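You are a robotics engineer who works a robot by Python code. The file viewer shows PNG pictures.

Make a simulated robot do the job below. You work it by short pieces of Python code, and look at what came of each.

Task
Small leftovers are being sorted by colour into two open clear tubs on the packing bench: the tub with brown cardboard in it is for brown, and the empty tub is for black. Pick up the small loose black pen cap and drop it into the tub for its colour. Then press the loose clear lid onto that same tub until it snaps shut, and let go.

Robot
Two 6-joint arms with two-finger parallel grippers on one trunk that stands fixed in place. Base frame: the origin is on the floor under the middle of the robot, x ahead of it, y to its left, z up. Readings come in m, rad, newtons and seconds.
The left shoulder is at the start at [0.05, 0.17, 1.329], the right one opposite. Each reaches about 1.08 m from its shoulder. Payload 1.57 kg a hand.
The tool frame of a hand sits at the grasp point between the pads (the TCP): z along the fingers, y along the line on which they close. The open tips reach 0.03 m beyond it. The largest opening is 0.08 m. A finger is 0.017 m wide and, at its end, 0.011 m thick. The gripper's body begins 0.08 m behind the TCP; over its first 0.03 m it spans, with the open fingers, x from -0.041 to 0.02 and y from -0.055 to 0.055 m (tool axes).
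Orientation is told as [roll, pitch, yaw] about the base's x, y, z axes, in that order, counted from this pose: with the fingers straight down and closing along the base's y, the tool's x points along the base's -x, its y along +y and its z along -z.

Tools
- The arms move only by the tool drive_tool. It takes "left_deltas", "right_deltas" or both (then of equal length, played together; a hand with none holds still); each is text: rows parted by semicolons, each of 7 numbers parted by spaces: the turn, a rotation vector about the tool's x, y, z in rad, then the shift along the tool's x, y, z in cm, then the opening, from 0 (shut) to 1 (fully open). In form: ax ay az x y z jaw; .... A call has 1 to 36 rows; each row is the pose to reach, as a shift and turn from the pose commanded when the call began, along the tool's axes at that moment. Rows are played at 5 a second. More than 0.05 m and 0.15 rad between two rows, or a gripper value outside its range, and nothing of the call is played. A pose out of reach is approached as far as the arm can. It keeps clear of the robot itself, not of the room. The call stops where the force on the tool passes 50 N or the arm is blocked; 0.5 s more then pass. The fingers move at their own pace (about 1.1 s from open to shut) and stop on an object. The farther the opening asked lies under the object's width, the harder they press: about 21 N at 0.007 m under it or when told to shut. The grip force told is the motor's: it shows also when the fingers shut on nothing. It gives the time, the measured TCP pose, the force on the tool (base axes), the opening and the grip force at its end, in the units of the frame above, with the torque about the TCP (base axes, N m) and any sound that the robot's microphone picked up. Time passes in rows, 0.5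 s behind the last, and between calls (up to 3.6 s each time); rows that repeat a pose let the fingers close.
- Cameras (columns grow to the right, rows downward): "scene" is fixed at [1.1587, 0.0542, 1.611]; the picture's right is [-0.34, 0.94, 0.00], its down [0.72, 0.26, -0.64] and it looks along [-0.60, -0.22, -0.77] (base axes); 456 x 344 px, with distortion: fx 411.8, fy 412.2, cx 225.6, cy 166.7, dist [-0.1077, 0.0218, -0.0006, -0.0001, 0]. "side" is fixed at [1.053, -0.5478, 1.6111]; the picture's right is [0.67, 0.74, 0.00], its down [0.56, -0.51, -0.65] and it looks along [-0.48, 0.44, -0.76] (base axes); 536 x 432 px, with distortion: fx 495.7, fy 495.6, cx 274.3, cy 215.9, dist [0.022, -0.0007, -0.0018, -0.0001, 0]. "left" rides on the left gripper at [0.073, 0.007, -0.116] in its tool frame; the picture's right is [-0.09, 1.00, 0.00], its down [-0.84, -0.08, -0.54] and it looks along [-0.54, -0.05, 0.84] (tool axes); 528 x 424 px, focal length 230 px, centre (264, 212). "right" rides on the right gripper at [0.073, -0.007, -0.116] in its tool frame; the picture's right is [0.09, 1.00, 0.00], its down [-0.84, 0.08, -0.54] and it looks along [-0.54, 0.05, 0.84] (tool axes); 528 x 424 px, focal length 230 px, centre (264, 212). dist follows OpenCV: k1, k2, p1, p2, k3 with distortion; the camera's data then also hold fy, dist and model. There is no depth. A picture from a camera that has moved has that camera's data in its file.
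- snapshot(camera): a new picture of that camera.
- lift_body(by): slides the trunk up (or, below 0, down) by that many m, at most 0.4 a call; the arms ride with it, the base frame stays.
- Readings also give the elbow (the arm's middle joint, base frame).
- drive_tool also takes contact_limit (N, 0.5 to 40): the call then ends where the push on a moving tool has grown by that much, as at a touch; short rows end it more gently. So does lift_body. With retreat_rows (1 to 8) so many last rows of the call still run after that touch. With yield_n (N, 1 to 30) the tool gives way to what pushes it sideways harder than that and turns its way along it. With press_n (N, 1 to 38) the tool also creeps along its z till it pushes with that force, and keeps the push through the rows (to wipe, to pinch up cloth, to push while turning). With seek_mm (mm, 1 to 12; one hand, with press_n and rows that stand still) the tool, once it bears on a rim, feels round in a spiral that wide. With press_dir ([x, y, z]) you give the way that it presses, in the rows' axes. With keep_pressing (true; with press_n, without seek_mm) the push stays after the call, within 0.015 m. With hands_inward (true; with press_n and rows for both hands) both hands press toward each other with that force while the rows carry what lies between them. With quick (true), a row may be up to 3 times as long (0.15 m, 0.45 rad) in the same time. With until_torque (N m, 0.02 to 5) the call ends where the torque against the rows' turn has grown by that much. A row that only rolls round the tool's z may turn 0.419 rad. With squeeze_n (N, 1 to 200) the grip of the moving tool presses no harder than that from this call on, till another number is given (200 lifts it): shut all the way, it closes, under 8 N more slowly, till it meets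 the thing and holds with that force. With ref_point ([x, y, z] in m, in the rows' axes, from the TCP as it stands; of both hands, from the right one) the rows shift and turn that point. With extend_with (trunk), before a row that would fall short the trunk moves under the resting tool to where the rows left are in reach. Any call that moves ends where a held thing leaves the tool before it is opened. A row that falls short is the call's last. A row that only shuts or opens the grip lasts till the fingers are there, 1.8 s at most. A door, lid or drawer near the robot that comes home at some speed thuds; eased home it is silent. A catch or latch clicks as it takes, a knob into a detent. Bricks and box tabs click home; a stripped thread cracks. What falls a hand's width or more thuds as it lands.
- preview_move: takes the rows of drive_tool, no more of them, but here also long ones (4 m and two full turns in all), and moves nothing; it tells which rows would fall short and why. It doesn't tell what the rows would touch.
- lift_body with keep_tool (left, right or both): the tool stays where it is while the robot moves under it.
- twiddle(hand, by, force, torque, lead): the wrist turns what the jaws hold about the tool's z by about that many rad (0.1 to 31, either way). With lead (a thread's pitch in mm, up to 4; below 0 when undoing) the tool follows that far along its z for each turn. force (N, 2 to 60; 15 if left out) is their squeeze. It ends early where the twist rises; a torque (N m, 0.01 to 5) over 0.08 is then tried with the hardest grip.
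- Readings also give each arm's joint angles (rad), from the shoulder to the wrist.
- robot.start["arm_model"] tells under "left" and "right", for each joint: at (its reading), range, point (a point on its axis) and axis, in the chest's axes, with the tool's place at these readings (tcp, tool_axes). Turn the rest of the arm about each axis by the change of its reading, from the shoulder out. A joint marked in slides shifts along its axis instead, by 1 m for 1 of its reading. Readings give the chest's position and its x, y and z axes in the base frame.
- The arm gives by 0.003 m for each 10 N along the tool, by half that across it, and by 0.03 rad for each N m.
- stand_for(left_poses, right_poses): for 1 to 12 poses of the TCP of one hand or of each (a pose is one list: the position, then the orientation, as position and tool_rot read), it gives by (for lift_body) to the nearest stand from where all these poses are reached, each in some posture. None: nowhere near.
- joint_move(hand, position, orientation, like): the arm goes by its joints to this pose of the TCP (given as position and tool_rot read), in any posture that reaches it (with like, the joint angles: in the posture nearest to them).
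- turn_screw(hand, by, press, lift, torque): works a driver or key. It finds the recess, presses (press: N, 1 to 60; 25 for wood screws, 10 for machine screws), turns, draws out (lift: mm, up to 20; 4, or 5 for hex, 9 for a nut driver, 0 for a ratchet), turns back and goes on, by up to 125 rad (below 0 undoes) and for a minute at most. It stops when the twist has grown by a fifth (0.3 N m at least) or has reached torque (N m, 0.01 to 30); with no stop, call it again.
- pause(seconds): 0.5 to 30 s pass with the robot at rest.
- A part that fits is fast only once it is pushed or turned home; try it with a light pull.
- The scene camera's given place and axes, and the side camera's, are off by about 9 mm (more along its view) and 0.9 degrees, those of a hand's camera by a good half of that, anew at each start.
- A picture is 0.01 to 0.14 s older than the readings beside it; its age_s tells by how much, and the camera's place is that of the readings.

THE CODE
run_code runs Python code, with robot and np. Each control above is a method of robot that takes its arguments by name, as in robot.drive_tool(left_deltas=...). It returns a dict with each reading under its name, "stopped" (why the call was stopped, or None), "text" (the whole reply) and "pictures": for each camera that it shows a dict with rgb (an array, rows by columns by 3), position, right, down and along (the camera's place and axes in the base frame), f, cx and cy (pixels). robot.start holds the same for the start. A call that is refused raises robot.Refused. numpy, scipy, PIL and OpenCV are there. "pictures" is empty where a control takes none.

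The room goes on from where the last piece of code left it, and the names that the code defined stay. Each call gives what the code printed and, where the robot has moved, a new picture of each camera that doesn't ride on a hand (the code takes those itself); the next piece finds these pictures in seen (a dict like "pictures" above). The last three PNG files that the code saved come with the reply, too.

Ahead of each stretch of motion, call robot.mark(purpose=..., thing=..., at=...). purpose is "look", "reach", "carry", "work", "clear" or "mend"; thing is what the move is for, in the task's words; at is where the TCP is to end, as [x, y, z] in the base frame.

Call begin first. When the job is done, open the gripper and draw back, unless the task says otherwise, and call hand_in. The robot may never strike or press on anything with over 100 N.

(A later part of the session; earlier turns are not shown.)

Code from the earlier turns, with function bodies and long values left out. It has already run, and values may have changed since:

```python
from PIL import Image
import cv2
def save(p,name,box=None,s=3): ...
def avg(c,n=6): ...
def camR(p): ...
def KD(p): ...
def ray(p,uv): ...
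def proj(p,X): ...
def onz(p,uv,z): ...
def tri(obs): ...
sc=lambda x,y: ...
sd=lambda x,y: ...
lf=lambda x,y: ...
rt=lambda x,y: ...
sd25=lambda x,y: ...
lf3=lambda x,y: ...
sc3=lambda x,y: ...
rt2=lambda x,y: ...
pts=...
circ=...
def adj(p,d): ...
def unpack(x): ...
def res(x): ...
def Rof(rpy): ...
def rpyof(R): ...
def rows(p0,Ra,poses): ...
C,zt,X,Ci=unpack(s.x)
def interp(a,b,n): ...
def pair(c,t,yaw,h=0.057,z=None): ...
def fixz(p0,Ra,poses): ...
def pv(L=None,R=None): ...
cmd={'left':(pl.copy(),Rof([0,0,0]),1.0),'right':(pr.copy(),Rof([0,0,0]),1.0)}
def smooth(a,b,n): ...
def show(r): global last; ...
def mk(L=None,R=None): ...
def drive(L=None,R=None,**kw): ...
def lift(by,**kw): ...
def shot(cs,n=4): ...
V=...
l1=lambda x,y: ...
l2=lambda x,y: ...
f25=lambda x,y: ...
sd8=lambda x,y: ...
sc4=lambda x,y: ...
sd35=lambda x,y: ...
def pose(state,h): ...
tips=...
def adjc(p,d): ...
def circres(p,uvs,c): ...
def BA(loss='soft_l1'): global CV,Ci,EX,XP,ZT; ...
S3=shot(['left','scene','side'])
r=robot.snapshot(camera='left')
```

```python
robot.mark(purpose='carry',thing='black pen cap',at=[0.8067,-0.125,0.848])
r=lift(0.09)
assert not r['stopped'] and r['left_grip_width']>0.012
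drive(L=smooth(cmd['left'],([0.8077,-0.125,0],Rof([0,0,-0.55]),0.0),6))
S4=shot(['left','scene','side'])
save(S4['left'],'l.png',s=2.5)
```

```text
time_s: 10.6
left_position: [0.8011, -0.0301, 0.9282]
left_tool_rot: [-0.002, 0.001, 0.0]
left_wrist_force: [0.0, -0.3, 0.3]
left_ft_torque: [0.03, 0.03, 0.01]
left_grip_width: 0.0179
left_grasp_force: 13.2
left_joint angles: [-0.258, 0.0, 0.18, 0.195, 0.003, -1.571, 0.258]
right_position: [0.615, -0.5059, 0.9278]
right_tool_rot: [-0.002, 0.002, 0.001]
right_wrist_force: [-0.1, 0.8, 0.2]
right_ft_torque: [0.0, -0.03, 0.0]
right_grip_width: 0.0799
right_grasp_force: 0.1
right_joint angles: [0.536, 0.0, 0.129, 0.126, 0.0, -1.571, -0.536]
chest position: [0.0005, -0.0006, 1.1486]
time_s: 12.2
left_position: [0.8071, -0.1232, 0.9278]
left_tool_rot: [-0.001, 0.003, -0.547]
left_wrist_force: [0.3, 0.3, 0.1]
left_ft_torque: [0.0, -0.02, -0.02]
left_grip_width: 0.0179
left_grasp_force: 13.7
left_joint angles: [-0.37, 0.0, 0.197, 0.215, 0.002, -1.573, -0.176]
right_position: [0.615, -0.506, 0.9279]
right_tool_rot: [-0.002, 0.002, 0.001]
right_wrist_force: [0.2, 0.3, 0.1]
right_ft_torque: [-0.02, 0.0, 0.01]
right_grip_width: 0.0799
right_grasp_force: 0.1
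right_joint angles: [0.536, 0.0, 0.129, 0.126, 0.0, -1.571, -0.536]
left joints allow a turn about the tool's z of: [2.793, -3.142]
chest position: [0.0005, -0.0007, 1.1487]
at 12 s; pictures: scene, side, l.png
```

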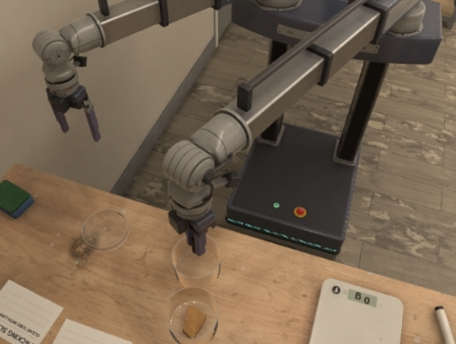

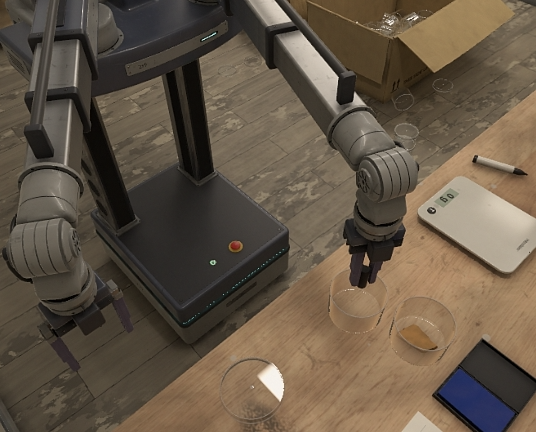

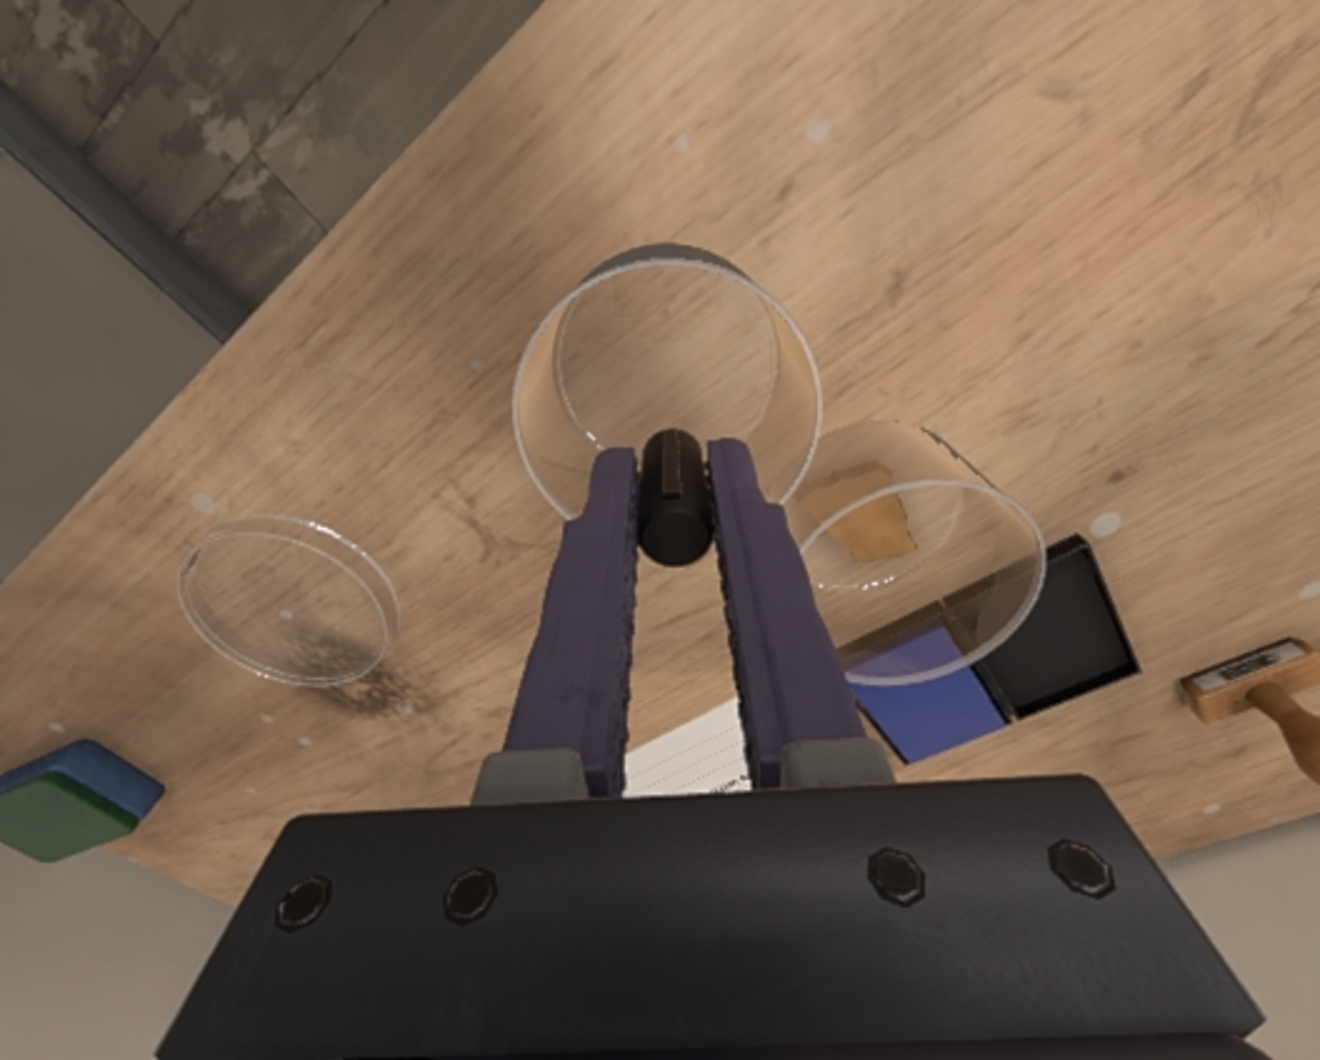

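```python
robot.mark(purpose='carry',thing='black pen cap',at=[0.8067,-0.125,0.851])
r=lift(-0.077)
assert not r['stopped']
S5=shot(['left'])
robot.mark(purpose='clear',thing='black pen cap',at=[0.8067,-0.125,0.916])
p,R,j=cmd['left']
drive(L=[(p,R,0.5)])
r=lift(0.065)
S6=shot(['left','scene','side'])
save(S6['left'],'l.png',s=2.5)
```

```text
time_s: 13.6
left_position: [0.807, -0.1251, 0.8523]
left_tool_rot: [-0.002, 0.003, -0.544]
left_wrist_force: [-0.4, 0.0, 0.0]
left_ft_torque: [-0.02, 0.03, 0.04]
left_grip_width: 0.0179
left_grasp_force: 13.2
left_joint angles: [-0.37, 0.0, 0.197, 0.215, 0.002, -1.573, -0.175]
right_position: [0.6136, -0.5065, 0.8515]
right_tool_rot: [-0.002, 0.002, 0.001]
right_wrist_force: [-0.6, 0.3, -0.1]
right_ft_torque: [0.02, 0.01, -0.01]
right_grip_width: 0.0799
right_grasp_force: 0.1
right_joint angles: [0.536, 0.0, 0.129, 0.126, 0.0, -1.571, -0.536]
chest position: [0.0003, 0.0002, 1.072]
time_s: 14.6
left_position: [0.8073, -0.1249, 0.8522]
left_tool_rot: [-0.002, 0.003, -0.553]
left_wrist_force: [-0.2, 0.4, 0.3]
left_mean force: [-0.18, -0.25, 0.25]
left_ft_torque: [0.0, 0.0, 0.03]
left_grip_width: 0.0404
left_grasp_force: 0.1
left_joint angles: [-0.37, 0.0, 0.197, 0.215, 0.002, -1.574, -0.183]
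right_position: [0.614, -0.5063, 0.8514]
right_tool_rot: [-0.002, 0.002, 0.001]
right_wrist_force: [0.2, 0.1, 0.3]
right_mean force: [0.13, 0.27, -0.08]
right_ft_torque: [-0.01, 0.01, 0.01]
right_grip_width: 0.0799
right_grasp_force: 0.0
right_joint angles: [0.536, 0.0, 0.129, 0.126, 0.0, -1.571, -0.536]
left joints allow a turn about the tool's z of: [2.793, -3.142]
chest position: [0.0004, 0.0002, 1.072]
time_s: 16.0
left_position: [0.806, -0.1248, 0.9159]
left_tool_rot: [-0.002, 0.003, -0.553]
left_wrist_force: [0.2, 0.2, 0.6]
left_ft_torque: [-0.01, -0.02, -0.03]
left_grip_width: 0.0404
left_grasp_force: 0.1
left_joint angles: [-0.37, 0.0, 0.197, 0.215, 0.002, -1.574, -0.183]
right_position: [0.6153, -0.5054, 0.9154]
right_tool_rot: [-0.002, 0.002, 0.001]
right_wrist_force: [0.3, 1.1, 0.2]
right_ft_torque: [-0.01, 0.02, -0.02]
right_grip_width: 0.0799
right_grasp_force: 0.0
right_joint angles: [0.536, 0.0, 0.129, 0.126, 0.0, -1.571, -0.536]
chest position: [0.0005, -0.001, 1.1369]
at 16 s; pictures: scene, side, l.png
```

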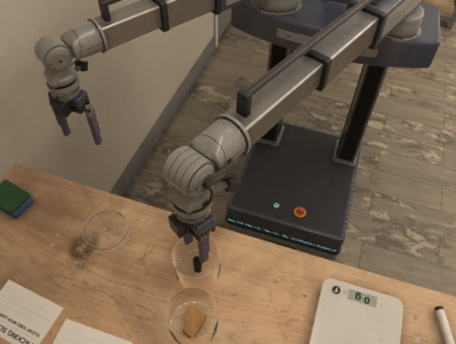

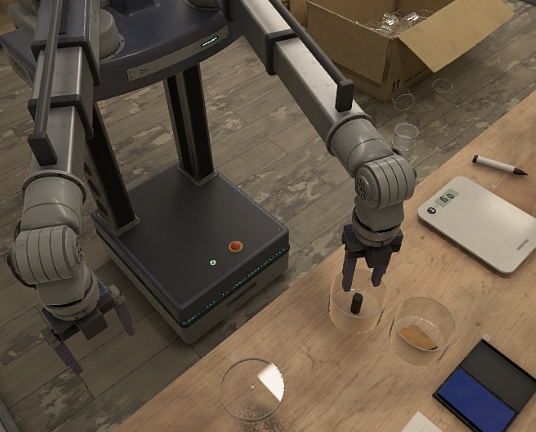

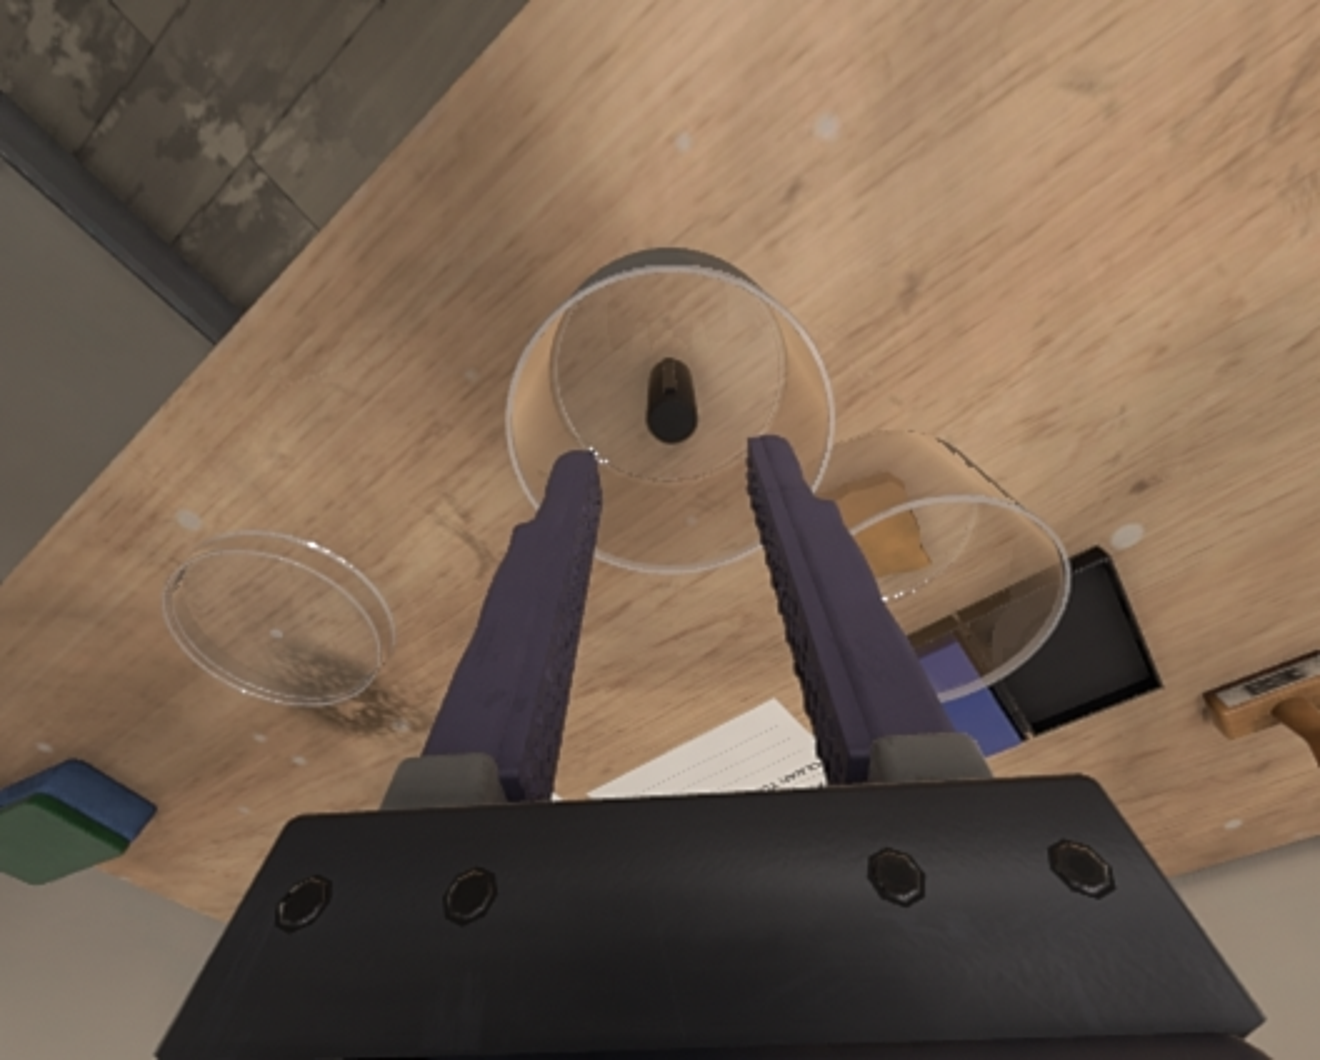

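```python
YAW=0.1;TILT=0.05
lidc=np.array([0.7905,-0.3596]); tubc=np.array([0.8067,-0.125])
a=pair(lidc,TILT,YAW,h=0.067); a2=pair(lidc,TILT,YAW,h=0.055); b=pair(tubc,TILT,YAW,h=0.055)
L=smooth(cmd['left'],a[0],19);Rw=smooth(cmd['right'],a[1],19)
k,_=mk(L+interp(a[0],a2[0],2)+interp(a2[0],b[0],10),Rw+interp(a[1],a2[1],2)+interp(a2[1],b[1],10))
print(robot.preview_move(**k)['text'])
print(cmd)
save(S6['left'],'a.png',(50,190,190,310),10)
save(S6['left'],'b.png',(185,35,355,245),6)
```

```text
every row is in reach
{'left': (array([ 0.8077, -0.125 ,  0.9183]), array([[-0.8525,  0.5227,  0.    ],
       [ 0.5227,  0.8525,  0.    ],
       [ 0.    ,  0.    , -1.    ]]), 0.5), 'right': (array([ 0.6148, -0.5051,  0.9168]), array([[-1.,  0.,  0.],
       [ 0.,  1.,  0.],
       [ 0.,  0., -1.]]), 1.0)}
at 16 s; pictures: scene, side, a.png, b.png
```

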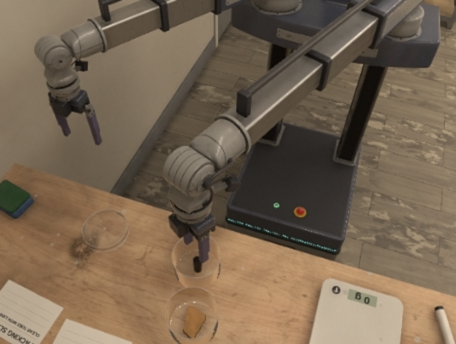

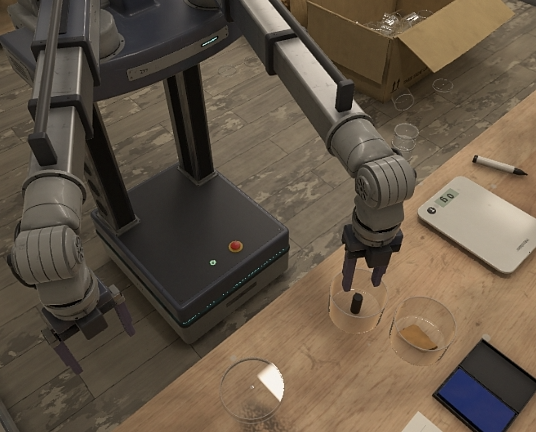

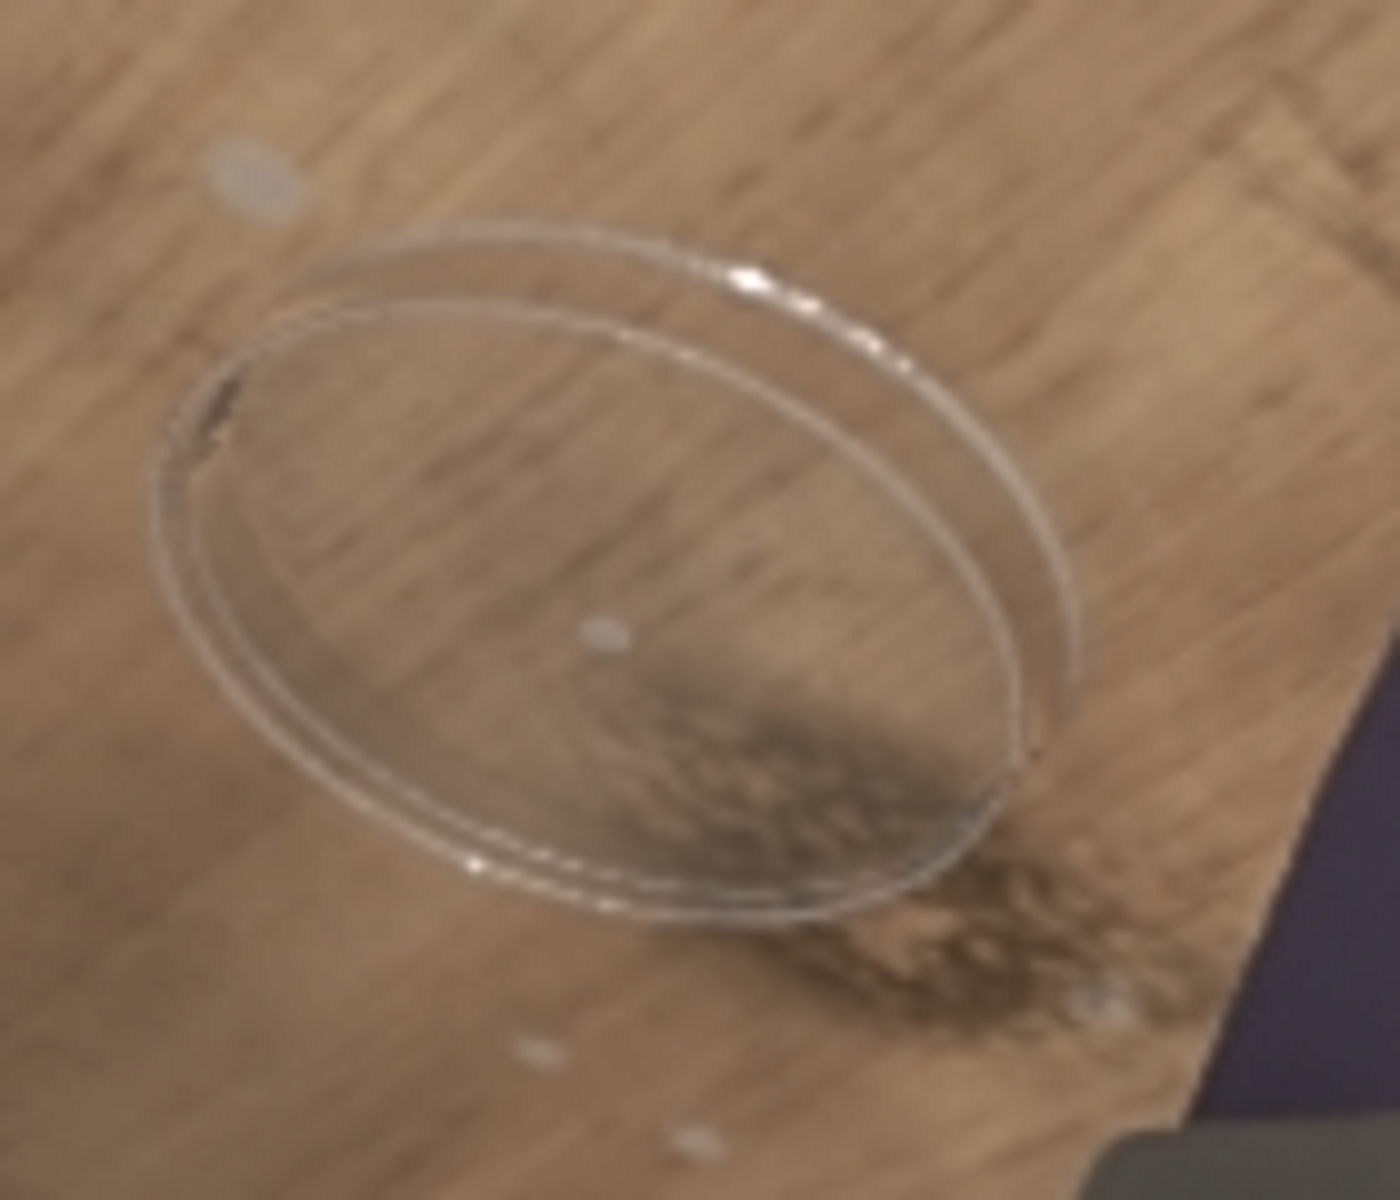

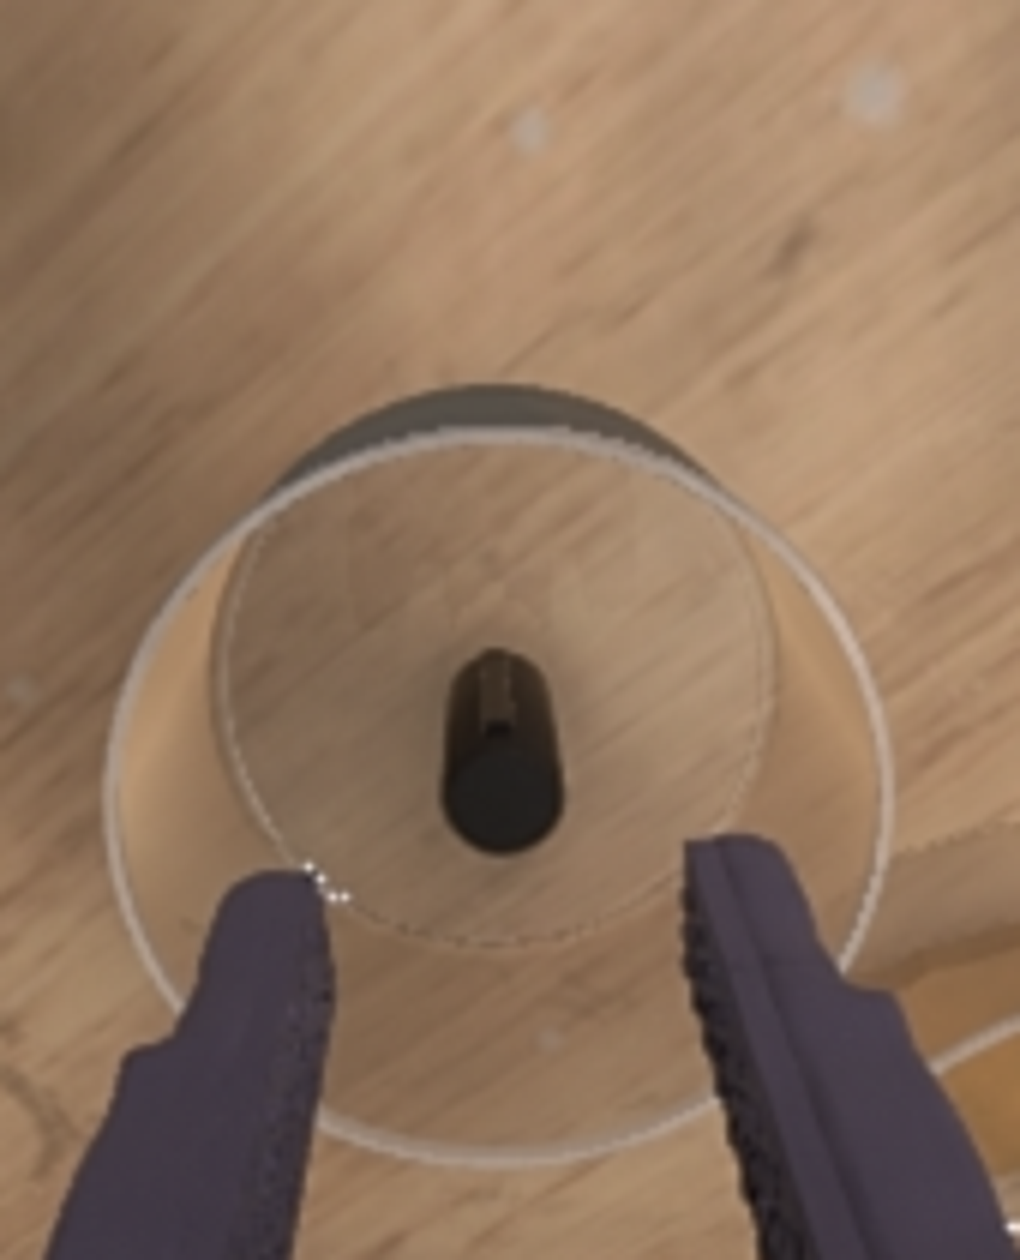

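```python
robot.mark(purpose='reach',thing='clear lid',at=[float(a[0][0][0]),float(a[0][0][1]),0.832])
drive(L=L,R=Rw)
S7=shot(['left','right','scene','side'])
save(S7['left'],'l.png',s=2.5);save(S7['right'],'r.png',s=2.5);save(S7['side'],'a.png',(130,150,480,432),4)
```

```text
time_s: 21.0
left_position: [0.7822, -0.2928, 0.9175]
left_tool_rot: [-0.005, -0.047, -1.47]
left_wrist_force: [-1.0, -0.2, -0.5]
left_ft_torque: [-0.03, -0.03, -0.01]
left_grip_width: 0.0404
left_grasp_force: 0.1
left_joint angles: [-0.553, 0.0, 0.222, 0.237, 0.04, -1.545, -0.918]
right_position: [0.7972, -0.4257, 0.9167]
right_tool_rot: [0.002, -0.052, 1.669]
right_wrist_force: [-0.4, -0.7, -0.1]
right_ft_torque: [-0.02, -0.03, -0.01]
right_grip_width: 0.0411
right_grasp_force: 0.0
right_joint angles: [0.342, 0.0, 0.197, 0.195, 0.044, -1.595, -2.009]
left joints allow a turn about the tool's z of: [2.094, -3.84]
right joints allow a turn about the tool's z of: [4.887, -0.873]
chest position: [0.0013, -0.0009, 1.1376]
at 21 s; pictures: scene, side, l.png, r.png, a.png
```

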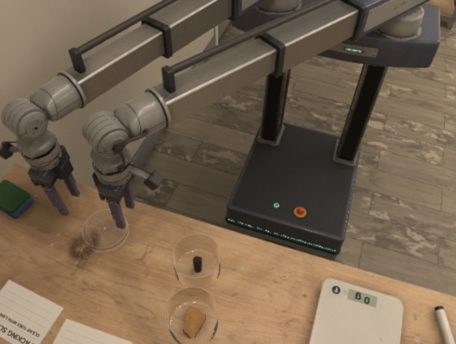

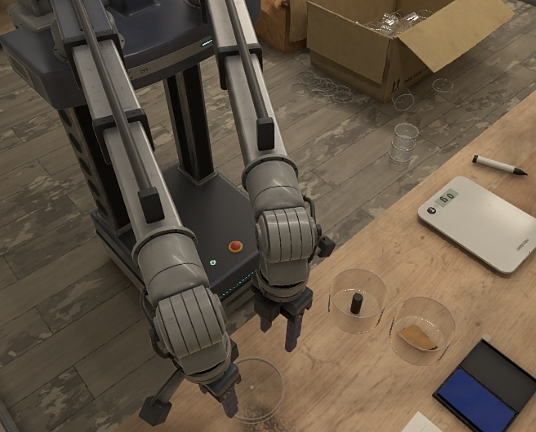

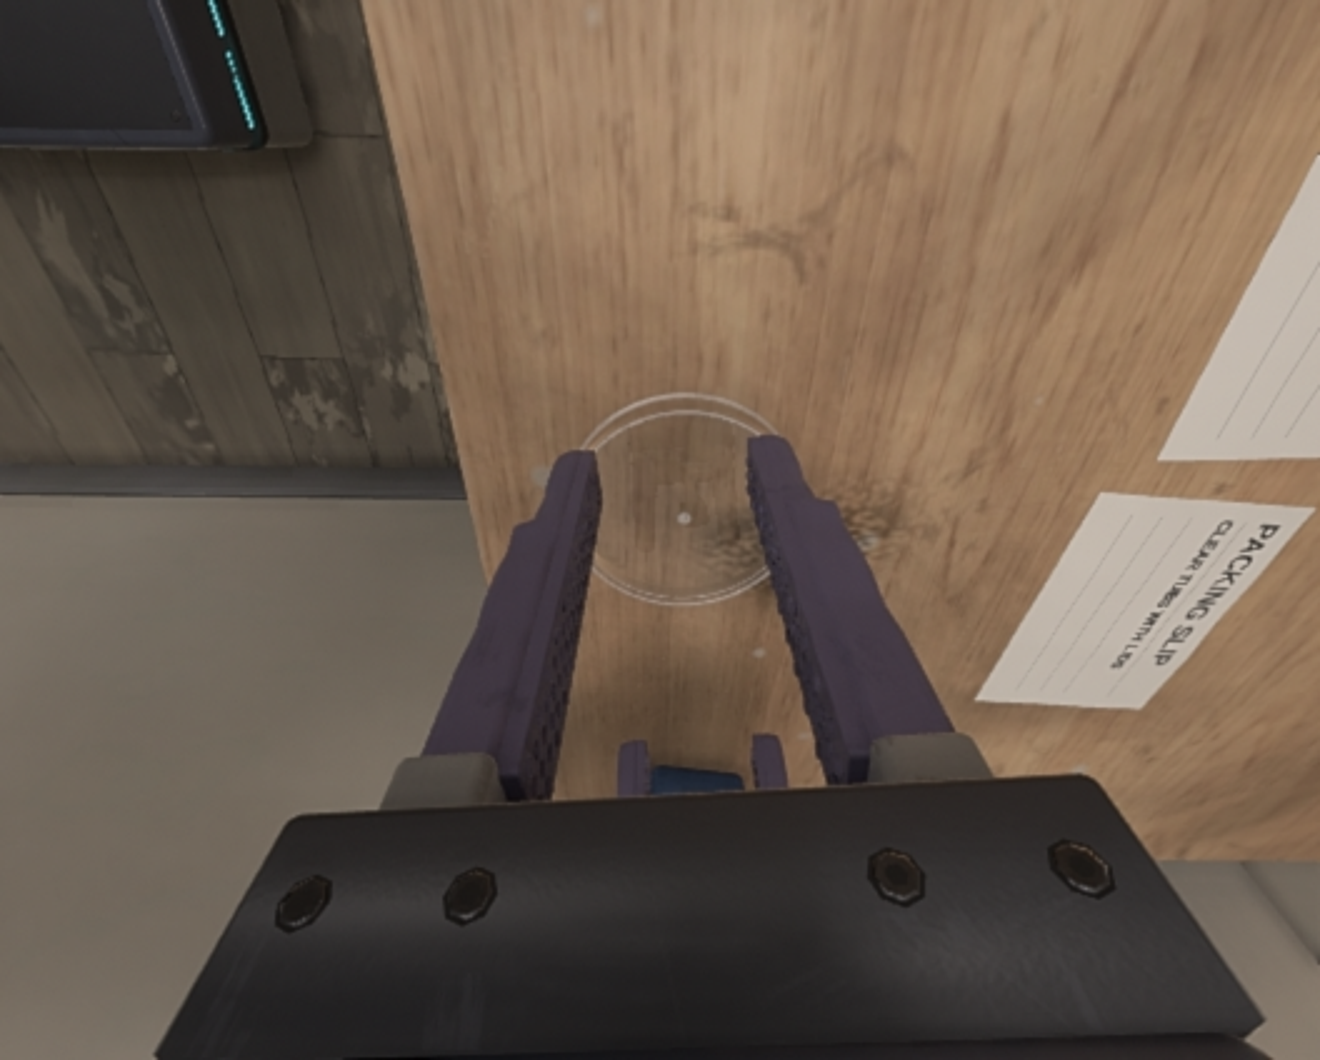

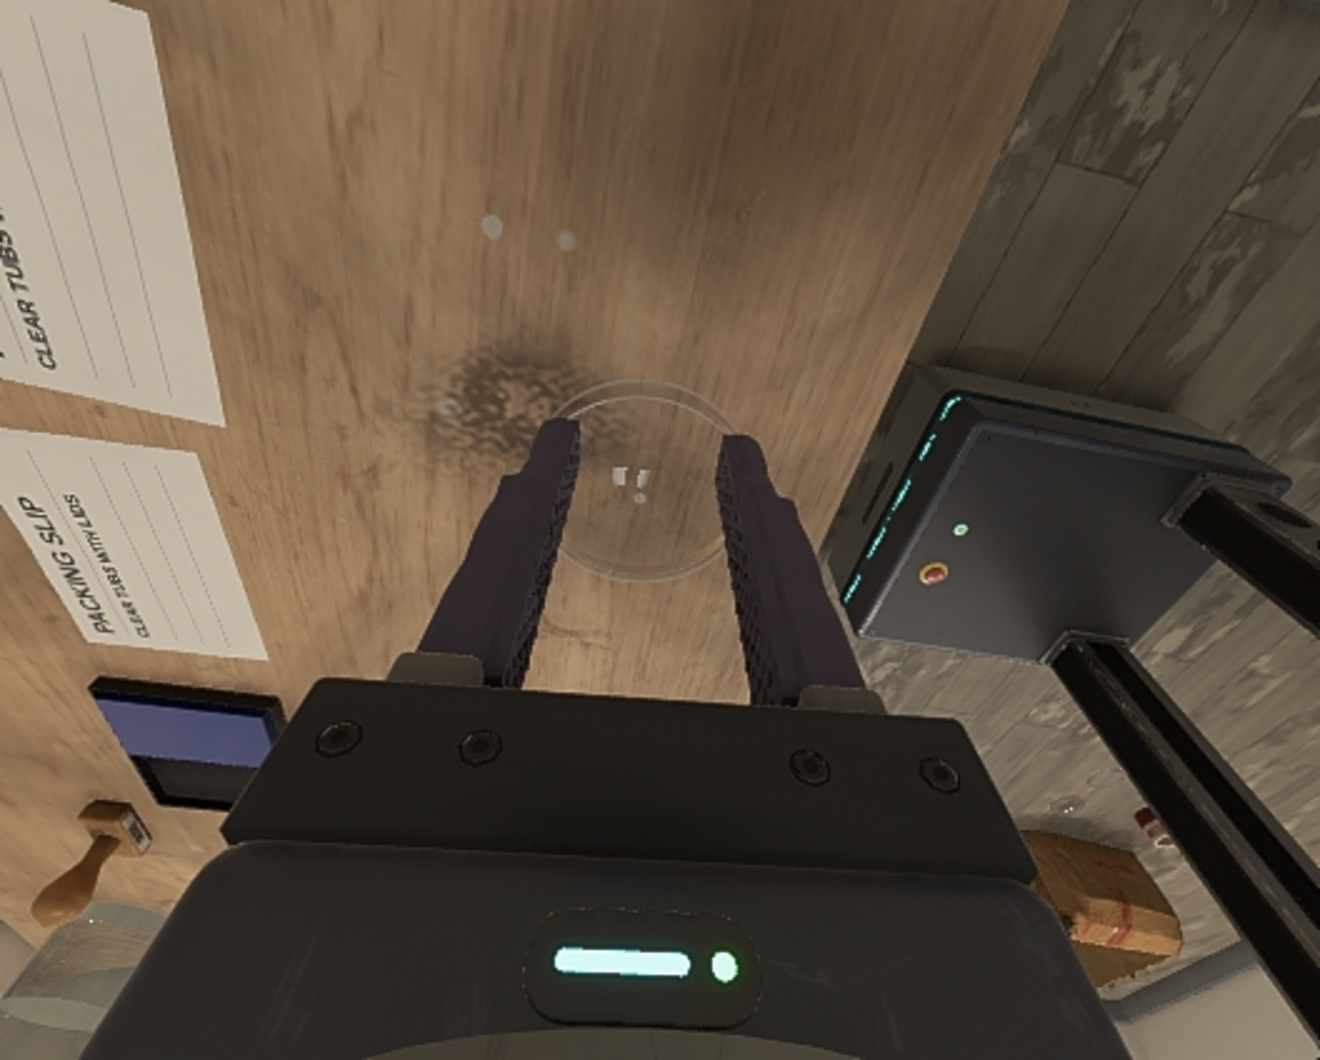

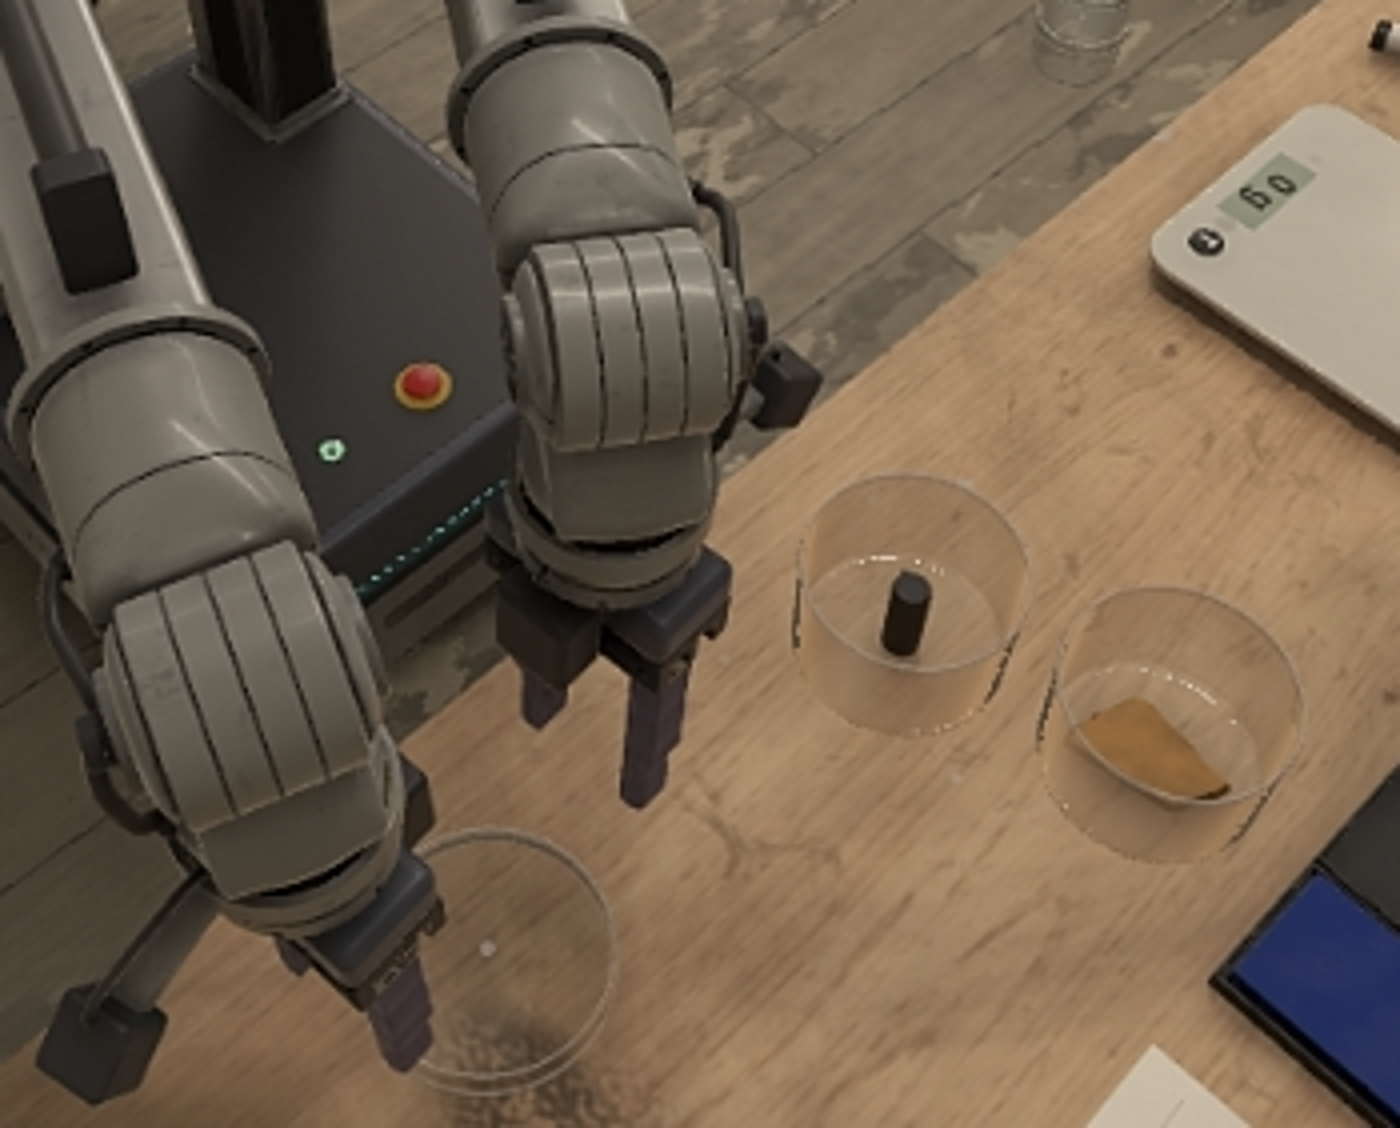

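```python
from scipy.ndimage import map_coordinates, gaussian_filter
V.update(l3=('left',S3['left']),l6=('left',S6['left']),l7=('left',S7['left']),r7=('right',S7['right']))
l6a=lambda x,y:np.array([50+x/10,190+y/10]); l6b=lambda x,y:np.array([185+x/6,35+y/6])
def blob(p,uv,r=5):
    g=p['rgb'].astype(float); w=g[...,2]-0.55*g[...,0]
    uv=np.array(uv,float)
    for _ in range(3):
        ys,xs=np.mgrid[int(uv[1])-r-1:int(uv[1])+r+2,int(uv[0])-r-1:int(uv[0])+r+2]
        d=np.hypot(xs+.5-uv[0],ys+.5-uv[1]); W=w[ys,xs]; bg=np.median(W[(d>r-1)&(d<r+1)]); W=W-bg; W=np.clip(W-0.35*W[d<r].max(),0,None)*(d<r)
        uv=np.array([(W*(xs+.5)).sum(),(W*(ys+.5)).sum()])/W.sum()
    return uv
def addb(n,v,uv,r=5):
    u=blob(V[v][1],uv,r); print(n,v,np.round(u-uv,1),end='; '); pts.setdefault(n,(1,{}))[1][v]=u
addb('lidc','l6',l6a(605,634));addb('lidc','l7',f25(684,519));addb('lidc','r7',f25(640,498),3)
addb('spot','l6',l6a(253,180),8);addb('spot9','l6',l6a(540,1051));addb('spot10','l6',l6a(696,1142))
addb('spot3','l6',l6b(873,97),8);addb('spot11','l6',l6b(530,130),6);addb('spot11','l2',l2(742,83),6);addb('spot11','l3',f25(477,270),7);addb('spot3','l3',f25(649,357),10);addb('spot4','l3',f25(67,363),7)
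addb('spot4','l6',l6b(20,690));addb('spot2','l6',l6b(549,1039),4)
addb('spot4','l7',f25(594,17),5);addb('spot9','l7',f25(759,653),4);addb('spot9','r7',f25(566,241),7);addb('spot10','r7',f25(492,227),8)
pts['spot5'][1].update(r7=f25(449,409),l6=l6a(1100,1003))
pts['paper3'][1].update(l7=f25(1100,492),r7=f25(225,427));pts['paper2'][1].update(l7=f25(1158,460),r7=f25(196,453));pts['paper4'][1].update(l7=f25(975,700),r7=f25(152,13));pts['paper'][1].update(r7=f25(269,660),l6=f25(775,698))
def ridge(cam,c,ths,w=2.5):
    g=cam['rgb'].astype(float); G=g[...,2]
    f=lambda th:proj(cam,np.c_[c[0]+c[3]*np.cos(th),c[1]+c[3]*np.sin(th),np.full_like(th,c[2])])
    U=f(ths);T=f(ths+1e-3)-U;T/=np.linalg.norm(T,axis=1,keepdims=True);N=np.c_[-T[:,1],T[:,0]]
    out=[];ss=np.arange(-w-2,w+2.01,.25)
    for u,t,n in zip(U,T,N):
        Q=u[None,None]+ss[:,None,None]*n+np.arange(-2,2.1,.5)[None,:,None]*t-0.5
        if Q.min()<0 or Q[...,0].max()>G.shape[1]-1 or Q[...,1].max()>G.shape[0]-1: continue
        pr_=map_coordinates(G,[Q[...,1],Q[...,0]],order=1).mean(1)
        red=map_coordinates(g[...,0]-g[...,2],[Q[...,1],Q[...,0]],order=1)
        if red.min()<4: continue
        pr2=pr_-np.linspace(pr_[0],pr_[-1],len(pr_)); i=np.argmax(pr2*(abs(ss)<=w))
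        if pr2[i]<10: continue
        W=np.clip(pr2-0.5*pr2[i],0,None)*(abs(ss-ss[i])<2); out.append(u+n*(W*ss).sum()/W.sum())
    return out
circ['lidtop']['l6']=[l6a(*q) for q in [(450,302),(625,335),(800,410),(950,545),(1018,700),(950,855),(750,920),(605,905),(473,863),(300,765),(158,520),(300,325)]]
circ['lidbot']=dict(l6=[l6a(*q) for q in [(520,230),(745,278),(870,343),(1000,470),(1073,640),(750,893),(540,853),(350,750),(215,590)]])
Ci['lidbot']=np.array([0.7905,-0.3595,0.80,0.052])
tips+=[('l7',pose(S7['state'],'left'),[0.0085,-0.0202,0.03],f25(595,450),1.0),('l7',pose(S7['state'],'left'),[0.0085,0.0202,0.03],l6b(686,841),1.0),
('r7',pose(S7['state'],'right'),[0.0085,-0.0205,0.03],f25(579,420),1.0),('r7',pose(S7['state'],'right'),[0.0085,0.0205,0.03],f25(724,435),1.0)]
BA()
th=np.linspace(0,2*np.pi,36,endpoint=False)
for n,vs in [('lidtop',['l7','r7']),('lidbot',['l7','r7']),('tubnew',['l6'])]:
    for v in vs:
        circ[n][v]=ridge(CV[v],Ci[n],th,w=1.2 if 'lid' in n else 2.5); print(n,v,len(circ[n][v]))
BA()
def overlay(cam,name,cs,box,s,extra=()):
    im=Image.fromarray(cam['rgb']).crop(box); im=np.array(im.resize((int(im.width*s),int(im.height*s)),Image.BICUBIC))
    t=np.linspace(0,2*np.pi,72,endpoint=False)
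    for c,col in cs:
        for u in proj(cam,np.c_[c[0]+c[3]*np.cos(t),c[1]+c[3]*np.sin(t),np.full_like(t,c[2])]):
            cv2.circle(im,tuple(int(round(k)) for k in (u-box[:2])*s),2,col,-1)
    for Xx in extra: cv2.circle(im,tuple(int(round(k)) for k in (proj(cam,Xx)[0]-box[:2])*s),3,(255,255,0),-1)
    Image.fromarray(im).save(name)
def tipc(state,h):
    p,R=pose(state,h);w=state[h+'_grip_width']/2
    return [p+R@[x,y,0.03] for x in(-.0085,.0085) for y in(-w,w)]
ex=tipc(S7['state'],'left')+tipc(S7['state'],'right')
overlay(CV['l7'],'l.png',[(Ci['lidtop'],(255,0,0)),(Ci['lidbot'],(0,255,0))],(200,140,350,325),7,ex)
overlay(CV['r7'],'r.png',[(Ci['lidtop'],(255,0,0)),(Ci['lidbot'],(0,255,0))],(190,135,330,255),8,ex)
```

```text
lidc l6 [0.2 0. ]; lidc l7 [-0.  -0.3]; lidc r7 [0.1 0.1]; spot l6 [0.4 0.1]; spot9 l6 [0.  0.1]; spot10 l6 [ 0.1 -0. ]; spot3 l6 [ 0.4 -0.3]; spot11 l6 [0.2 0.2]; spot11 l2 [0.3 0.1]; spot11 l3 [0.2 0.6]; spot3 l3 [0.2 0.4]; spot4 l3 [ 0.1 -0.4]; spot4 l6 [0.1 0.1]; spot2 l6 [0.2 0.2]; spot4 l7 [-0.6 -0.6]; spot9 l7 [ 0.1 -0. ]; spot9 r7 [0.2 0. ]; spot10 r7 [ 0.2 -0.2]; cost 80.05861531923196 479 table 0.7976215829068527 0.0008828888458655082
[('scene', array([-1.1, -0.4, -0.9,  0.3, -2.4, -0.9])), ('right', array([ 1. ,  2.1, -2.6,  0.5, -0.1,  0.7])), (('lidtop', 'side'), array([-2.1,  2.1, -0.4, -0.3, -0.7,  1.5,  1. , -0.2])), (('lidtop', 'scene'), array([ 0.1,  0.1, -0.3,  0.8,  1.2,  1.9,  2.5,  0.8])), (('tubnew', 'l2'), array([ 0.5, -0.8, -0.1,  0.2,  0.3, -2.3,  0.1,  0.4, -0.8, -0.1, -0.2]))]
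{'scene': array([-0.0048, -0.002 , -0.0075,  0.0031, -0.0215, -0.008 ]), 'side': array([-0.0011,  0.0005,  0.0092, -0.0056, -0.0019, -0.0095]), 'left': array([-0.0032,  0.0003,  0.0035, -0.0089,  0.0012,  0.0009]), 'right': array([ 0.0025,  0.0051, -0.0114,  0.0026, -0.0004,  0.0034])}
[ 0.8008 -0.0299  0.8416] [ 0.7904 -0.36    0.8108]
{'tubrim': array([ 0.7451, -0.1244,  0.8635,  0.0497]), 'tub2rim': array([ 0.9211, -0.0899,  0.863 ,  0.0495]), 'lidtop': array([ 0.7904, -0.3596,  0.8121,  0.0513]), 'tubnew': array([ 0.8069, -0.125 ,  0.8637,  0.0495]), 'lidbot': array([ 0.7848, -0.3244,  0.8322,  0.0489])}
lidtop l7 19
lidtop r7 19
lidbot l7 0
lidbot r7 4
tubnew l6 30
Traceback (most recent call last):
  File "code13", line 71, in rs
    for c,uvs in circ[n].items(): add((n,c),circres(Cv[c],uvs,Cc[n])/.5)
                                            ~~~~~~~^^^^^^^^^^^^^^^^^
  File "code13", line 40, in circres
    uvs=np.array(uvs); W=onz(p,uvs,c[2]); th=np.arctan2(W[:,1]-c[1],W[:,0]-c[0])
                         ~~~^^^^^^^^^^^^
  File "code3", line 16, in onz
    d=ray(p,uv); t=(z-p['position'][2])/d[:,2]; return p['position']+d*t[:,None]
  File "code3", line 10, in ray
    K,D=KD(p); n=cv2.undistortPoints(np.array(uv,float).reshape(-1,1,2),K,D).reshape(-1,2)
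                 ~~~~~~~~~~~~~~~~~~~^^^^^^^^^^^^^^^^^^^^^^^^^^^^^^^^^^^^^^^^
cv2.error: OpenCV(4.12.0) /io/opencv/modules/calib3d/src/undistort.dispatch.cpp:347: error: (-215:Assertion failed) CV_IS_MAT(_src) && CV_IS_MAT(_dst) && (_src->rows == 1 || _src->cols == 1) && (_dst->rows == 1 || _dst->cols == 1) && _src->cols + _src->rows - 1 == _dst->rows + _dst->cols - 1 && (CV_MAT_TYPE(_src->type) == CV_32FC2 || CV_MAT_TYPE(_src->type) == CV_64FC2) && (CV_MAT_TYPE(_dst->type) == CV_32FC2 || CV_MAT_TYPE(_dst->type) == CV_64FC2) in function 'cvUndistortPointsInternal'
at 21 s; pictures: none, as the robot has not moved
```

```python
Ci['lidbot']=np.array([0.7904,-0.3597,0.7985,0.0525])
for v in ['l7','r7']:
    circ['lidbot'][v]=ridge(CV[v],Ci['lidbot'],th,w=1.3); print(len(circ['lidbot'][v]))
BA()
def overlay(cam,name,cs,box,s,extra=()):
    im=Image.fromarray(cam['rgb']).crop(box); im=np.array(im.resize((int(im.width*s),int(im.height*s)),Image.BICUBIC))
    t=np.linspace(0,2*np.pi,72,endpoint=False)
    for c,col in cs:
        for u in proj(cam,np.c_[c[0]+c[3]*np.cos(t),c[1]+c[3]*np.sin(t),np.full_like(t,c[2])]):
            cv2.circle(im,tuple(int(round(k)) for k in (u-box[:2])*s),2,col,-1)
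    for Xx in extra: cv2.circle(im,tuple(int(round(k)) for k in (proj(cam,Xx)[0]-box[:2])*s),3,(255,255,0),-1)
    Image.fromarray(im).save(name)
def tipc(state,h):
    p,R=pose(state,h);w=state[h+'_grip_width']/2
    return [p+R@[x,y,0.03] for x in(-.0085,.0085) for y in(-w,w)]
ex=tipc(S7['state'],'left')+tipc(S7['state'],'right')
overlay(CV['l7'],'l.png',[(Ci['lidtop'],(255,0,0)),(Ci['lidbot'],(0,255,0))],(200,140,350,325),7,ex)
overlay(CV['r7'],'r.png',[(Ci['lidtop'],(255,0,0)),(Ci['lidbot'],(0,255,0))],(190,135,330,255),8,ex)
```

```text
11
12
cost 109.62941457090093 570 table 0.7977872960107207 0.0008778777795328891
[('scene', array([-1.2, -0.4, -1. ,  0.3, -2.5, -0.9])), ('right', array([ 1. ,  2. , -2.7,  0.7, -0.2,  0.7])), ('r7', array([ 0.6,  0.5, -2.2,  0.3, -0.4,  0.5])), (('lidtop', 'side'), array([-2. ,  2.2, -0.3, -0.2, -0.6,  1.7,  1.1, -0. ])), (('lidtop', 'scene'), array([ 0.1,  0.1, -0.2,  0.9,  1.3,  1.9,  2.5,  0.9])), (('lidtop', 'right'), array([-0. , -0.5,  0.6,  2.1,  2. ])), (('tubnew', 'l2'), array([ 1.2, -0.2,  0.1,  0.3,  0.2, -2.5, -0. ,  0.3, -0.5,  0.5,  0.4])), (('lidbot', 'l6'), array([ 1. ,  1.8,  2. ,  0.3, -0.2,  4.4,  5.4,  5.7,  4.3])), (('lidbot', 'l7'), array([-0.3, -0.3,  0. , -0.1,  0.4,  0.2,  0.2,  0.1, -0.2, -0.4, -2.4])), (('lidbot', 'r7'), array([-5.8, -0.6, -2.2, -0.3, -0.1,  0. , -0.1, -0.3,  0.1, -0.1, -0.2,
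       -0.3]))]
{'scene': array([-0.0054, -0.0019, -0.0078,  0.003 , -0.0221, -0.0077]), 'side': array([-0.0012,  0.0008,  0.0092, -0.0059, -0.0021, -0.0095]), 'left': array([-0.0034,  0.0002,  0.0032, -0.008 ,  0.0004,  0.0008]), 'right': array([ 0.0024,  0.0051, -0.0118,  0.0033, -0.0009,  0.0034])}
[ 0.8008 -0.03    0.8418] [ 0.7904 -0.3599  0.8109]
{'tubrim': array([ 0.7451, -0.1244,  0.8636,  0.0497]), 'tub2rim': array([ 0.9212, -0.0899,  0.8632,  0.0496]), 'lidtop': array([ 0.7904, -0.3596,  0.8122,  0.0512]), 'tubnew': array([ 0.8072, -0.1252,  0.8638,  0.0494]), 'lidbot': array([ 0.7905, -0.3598,  0.8011,  0.0539])}
at 21 s; pictures: l.png, r.png
```

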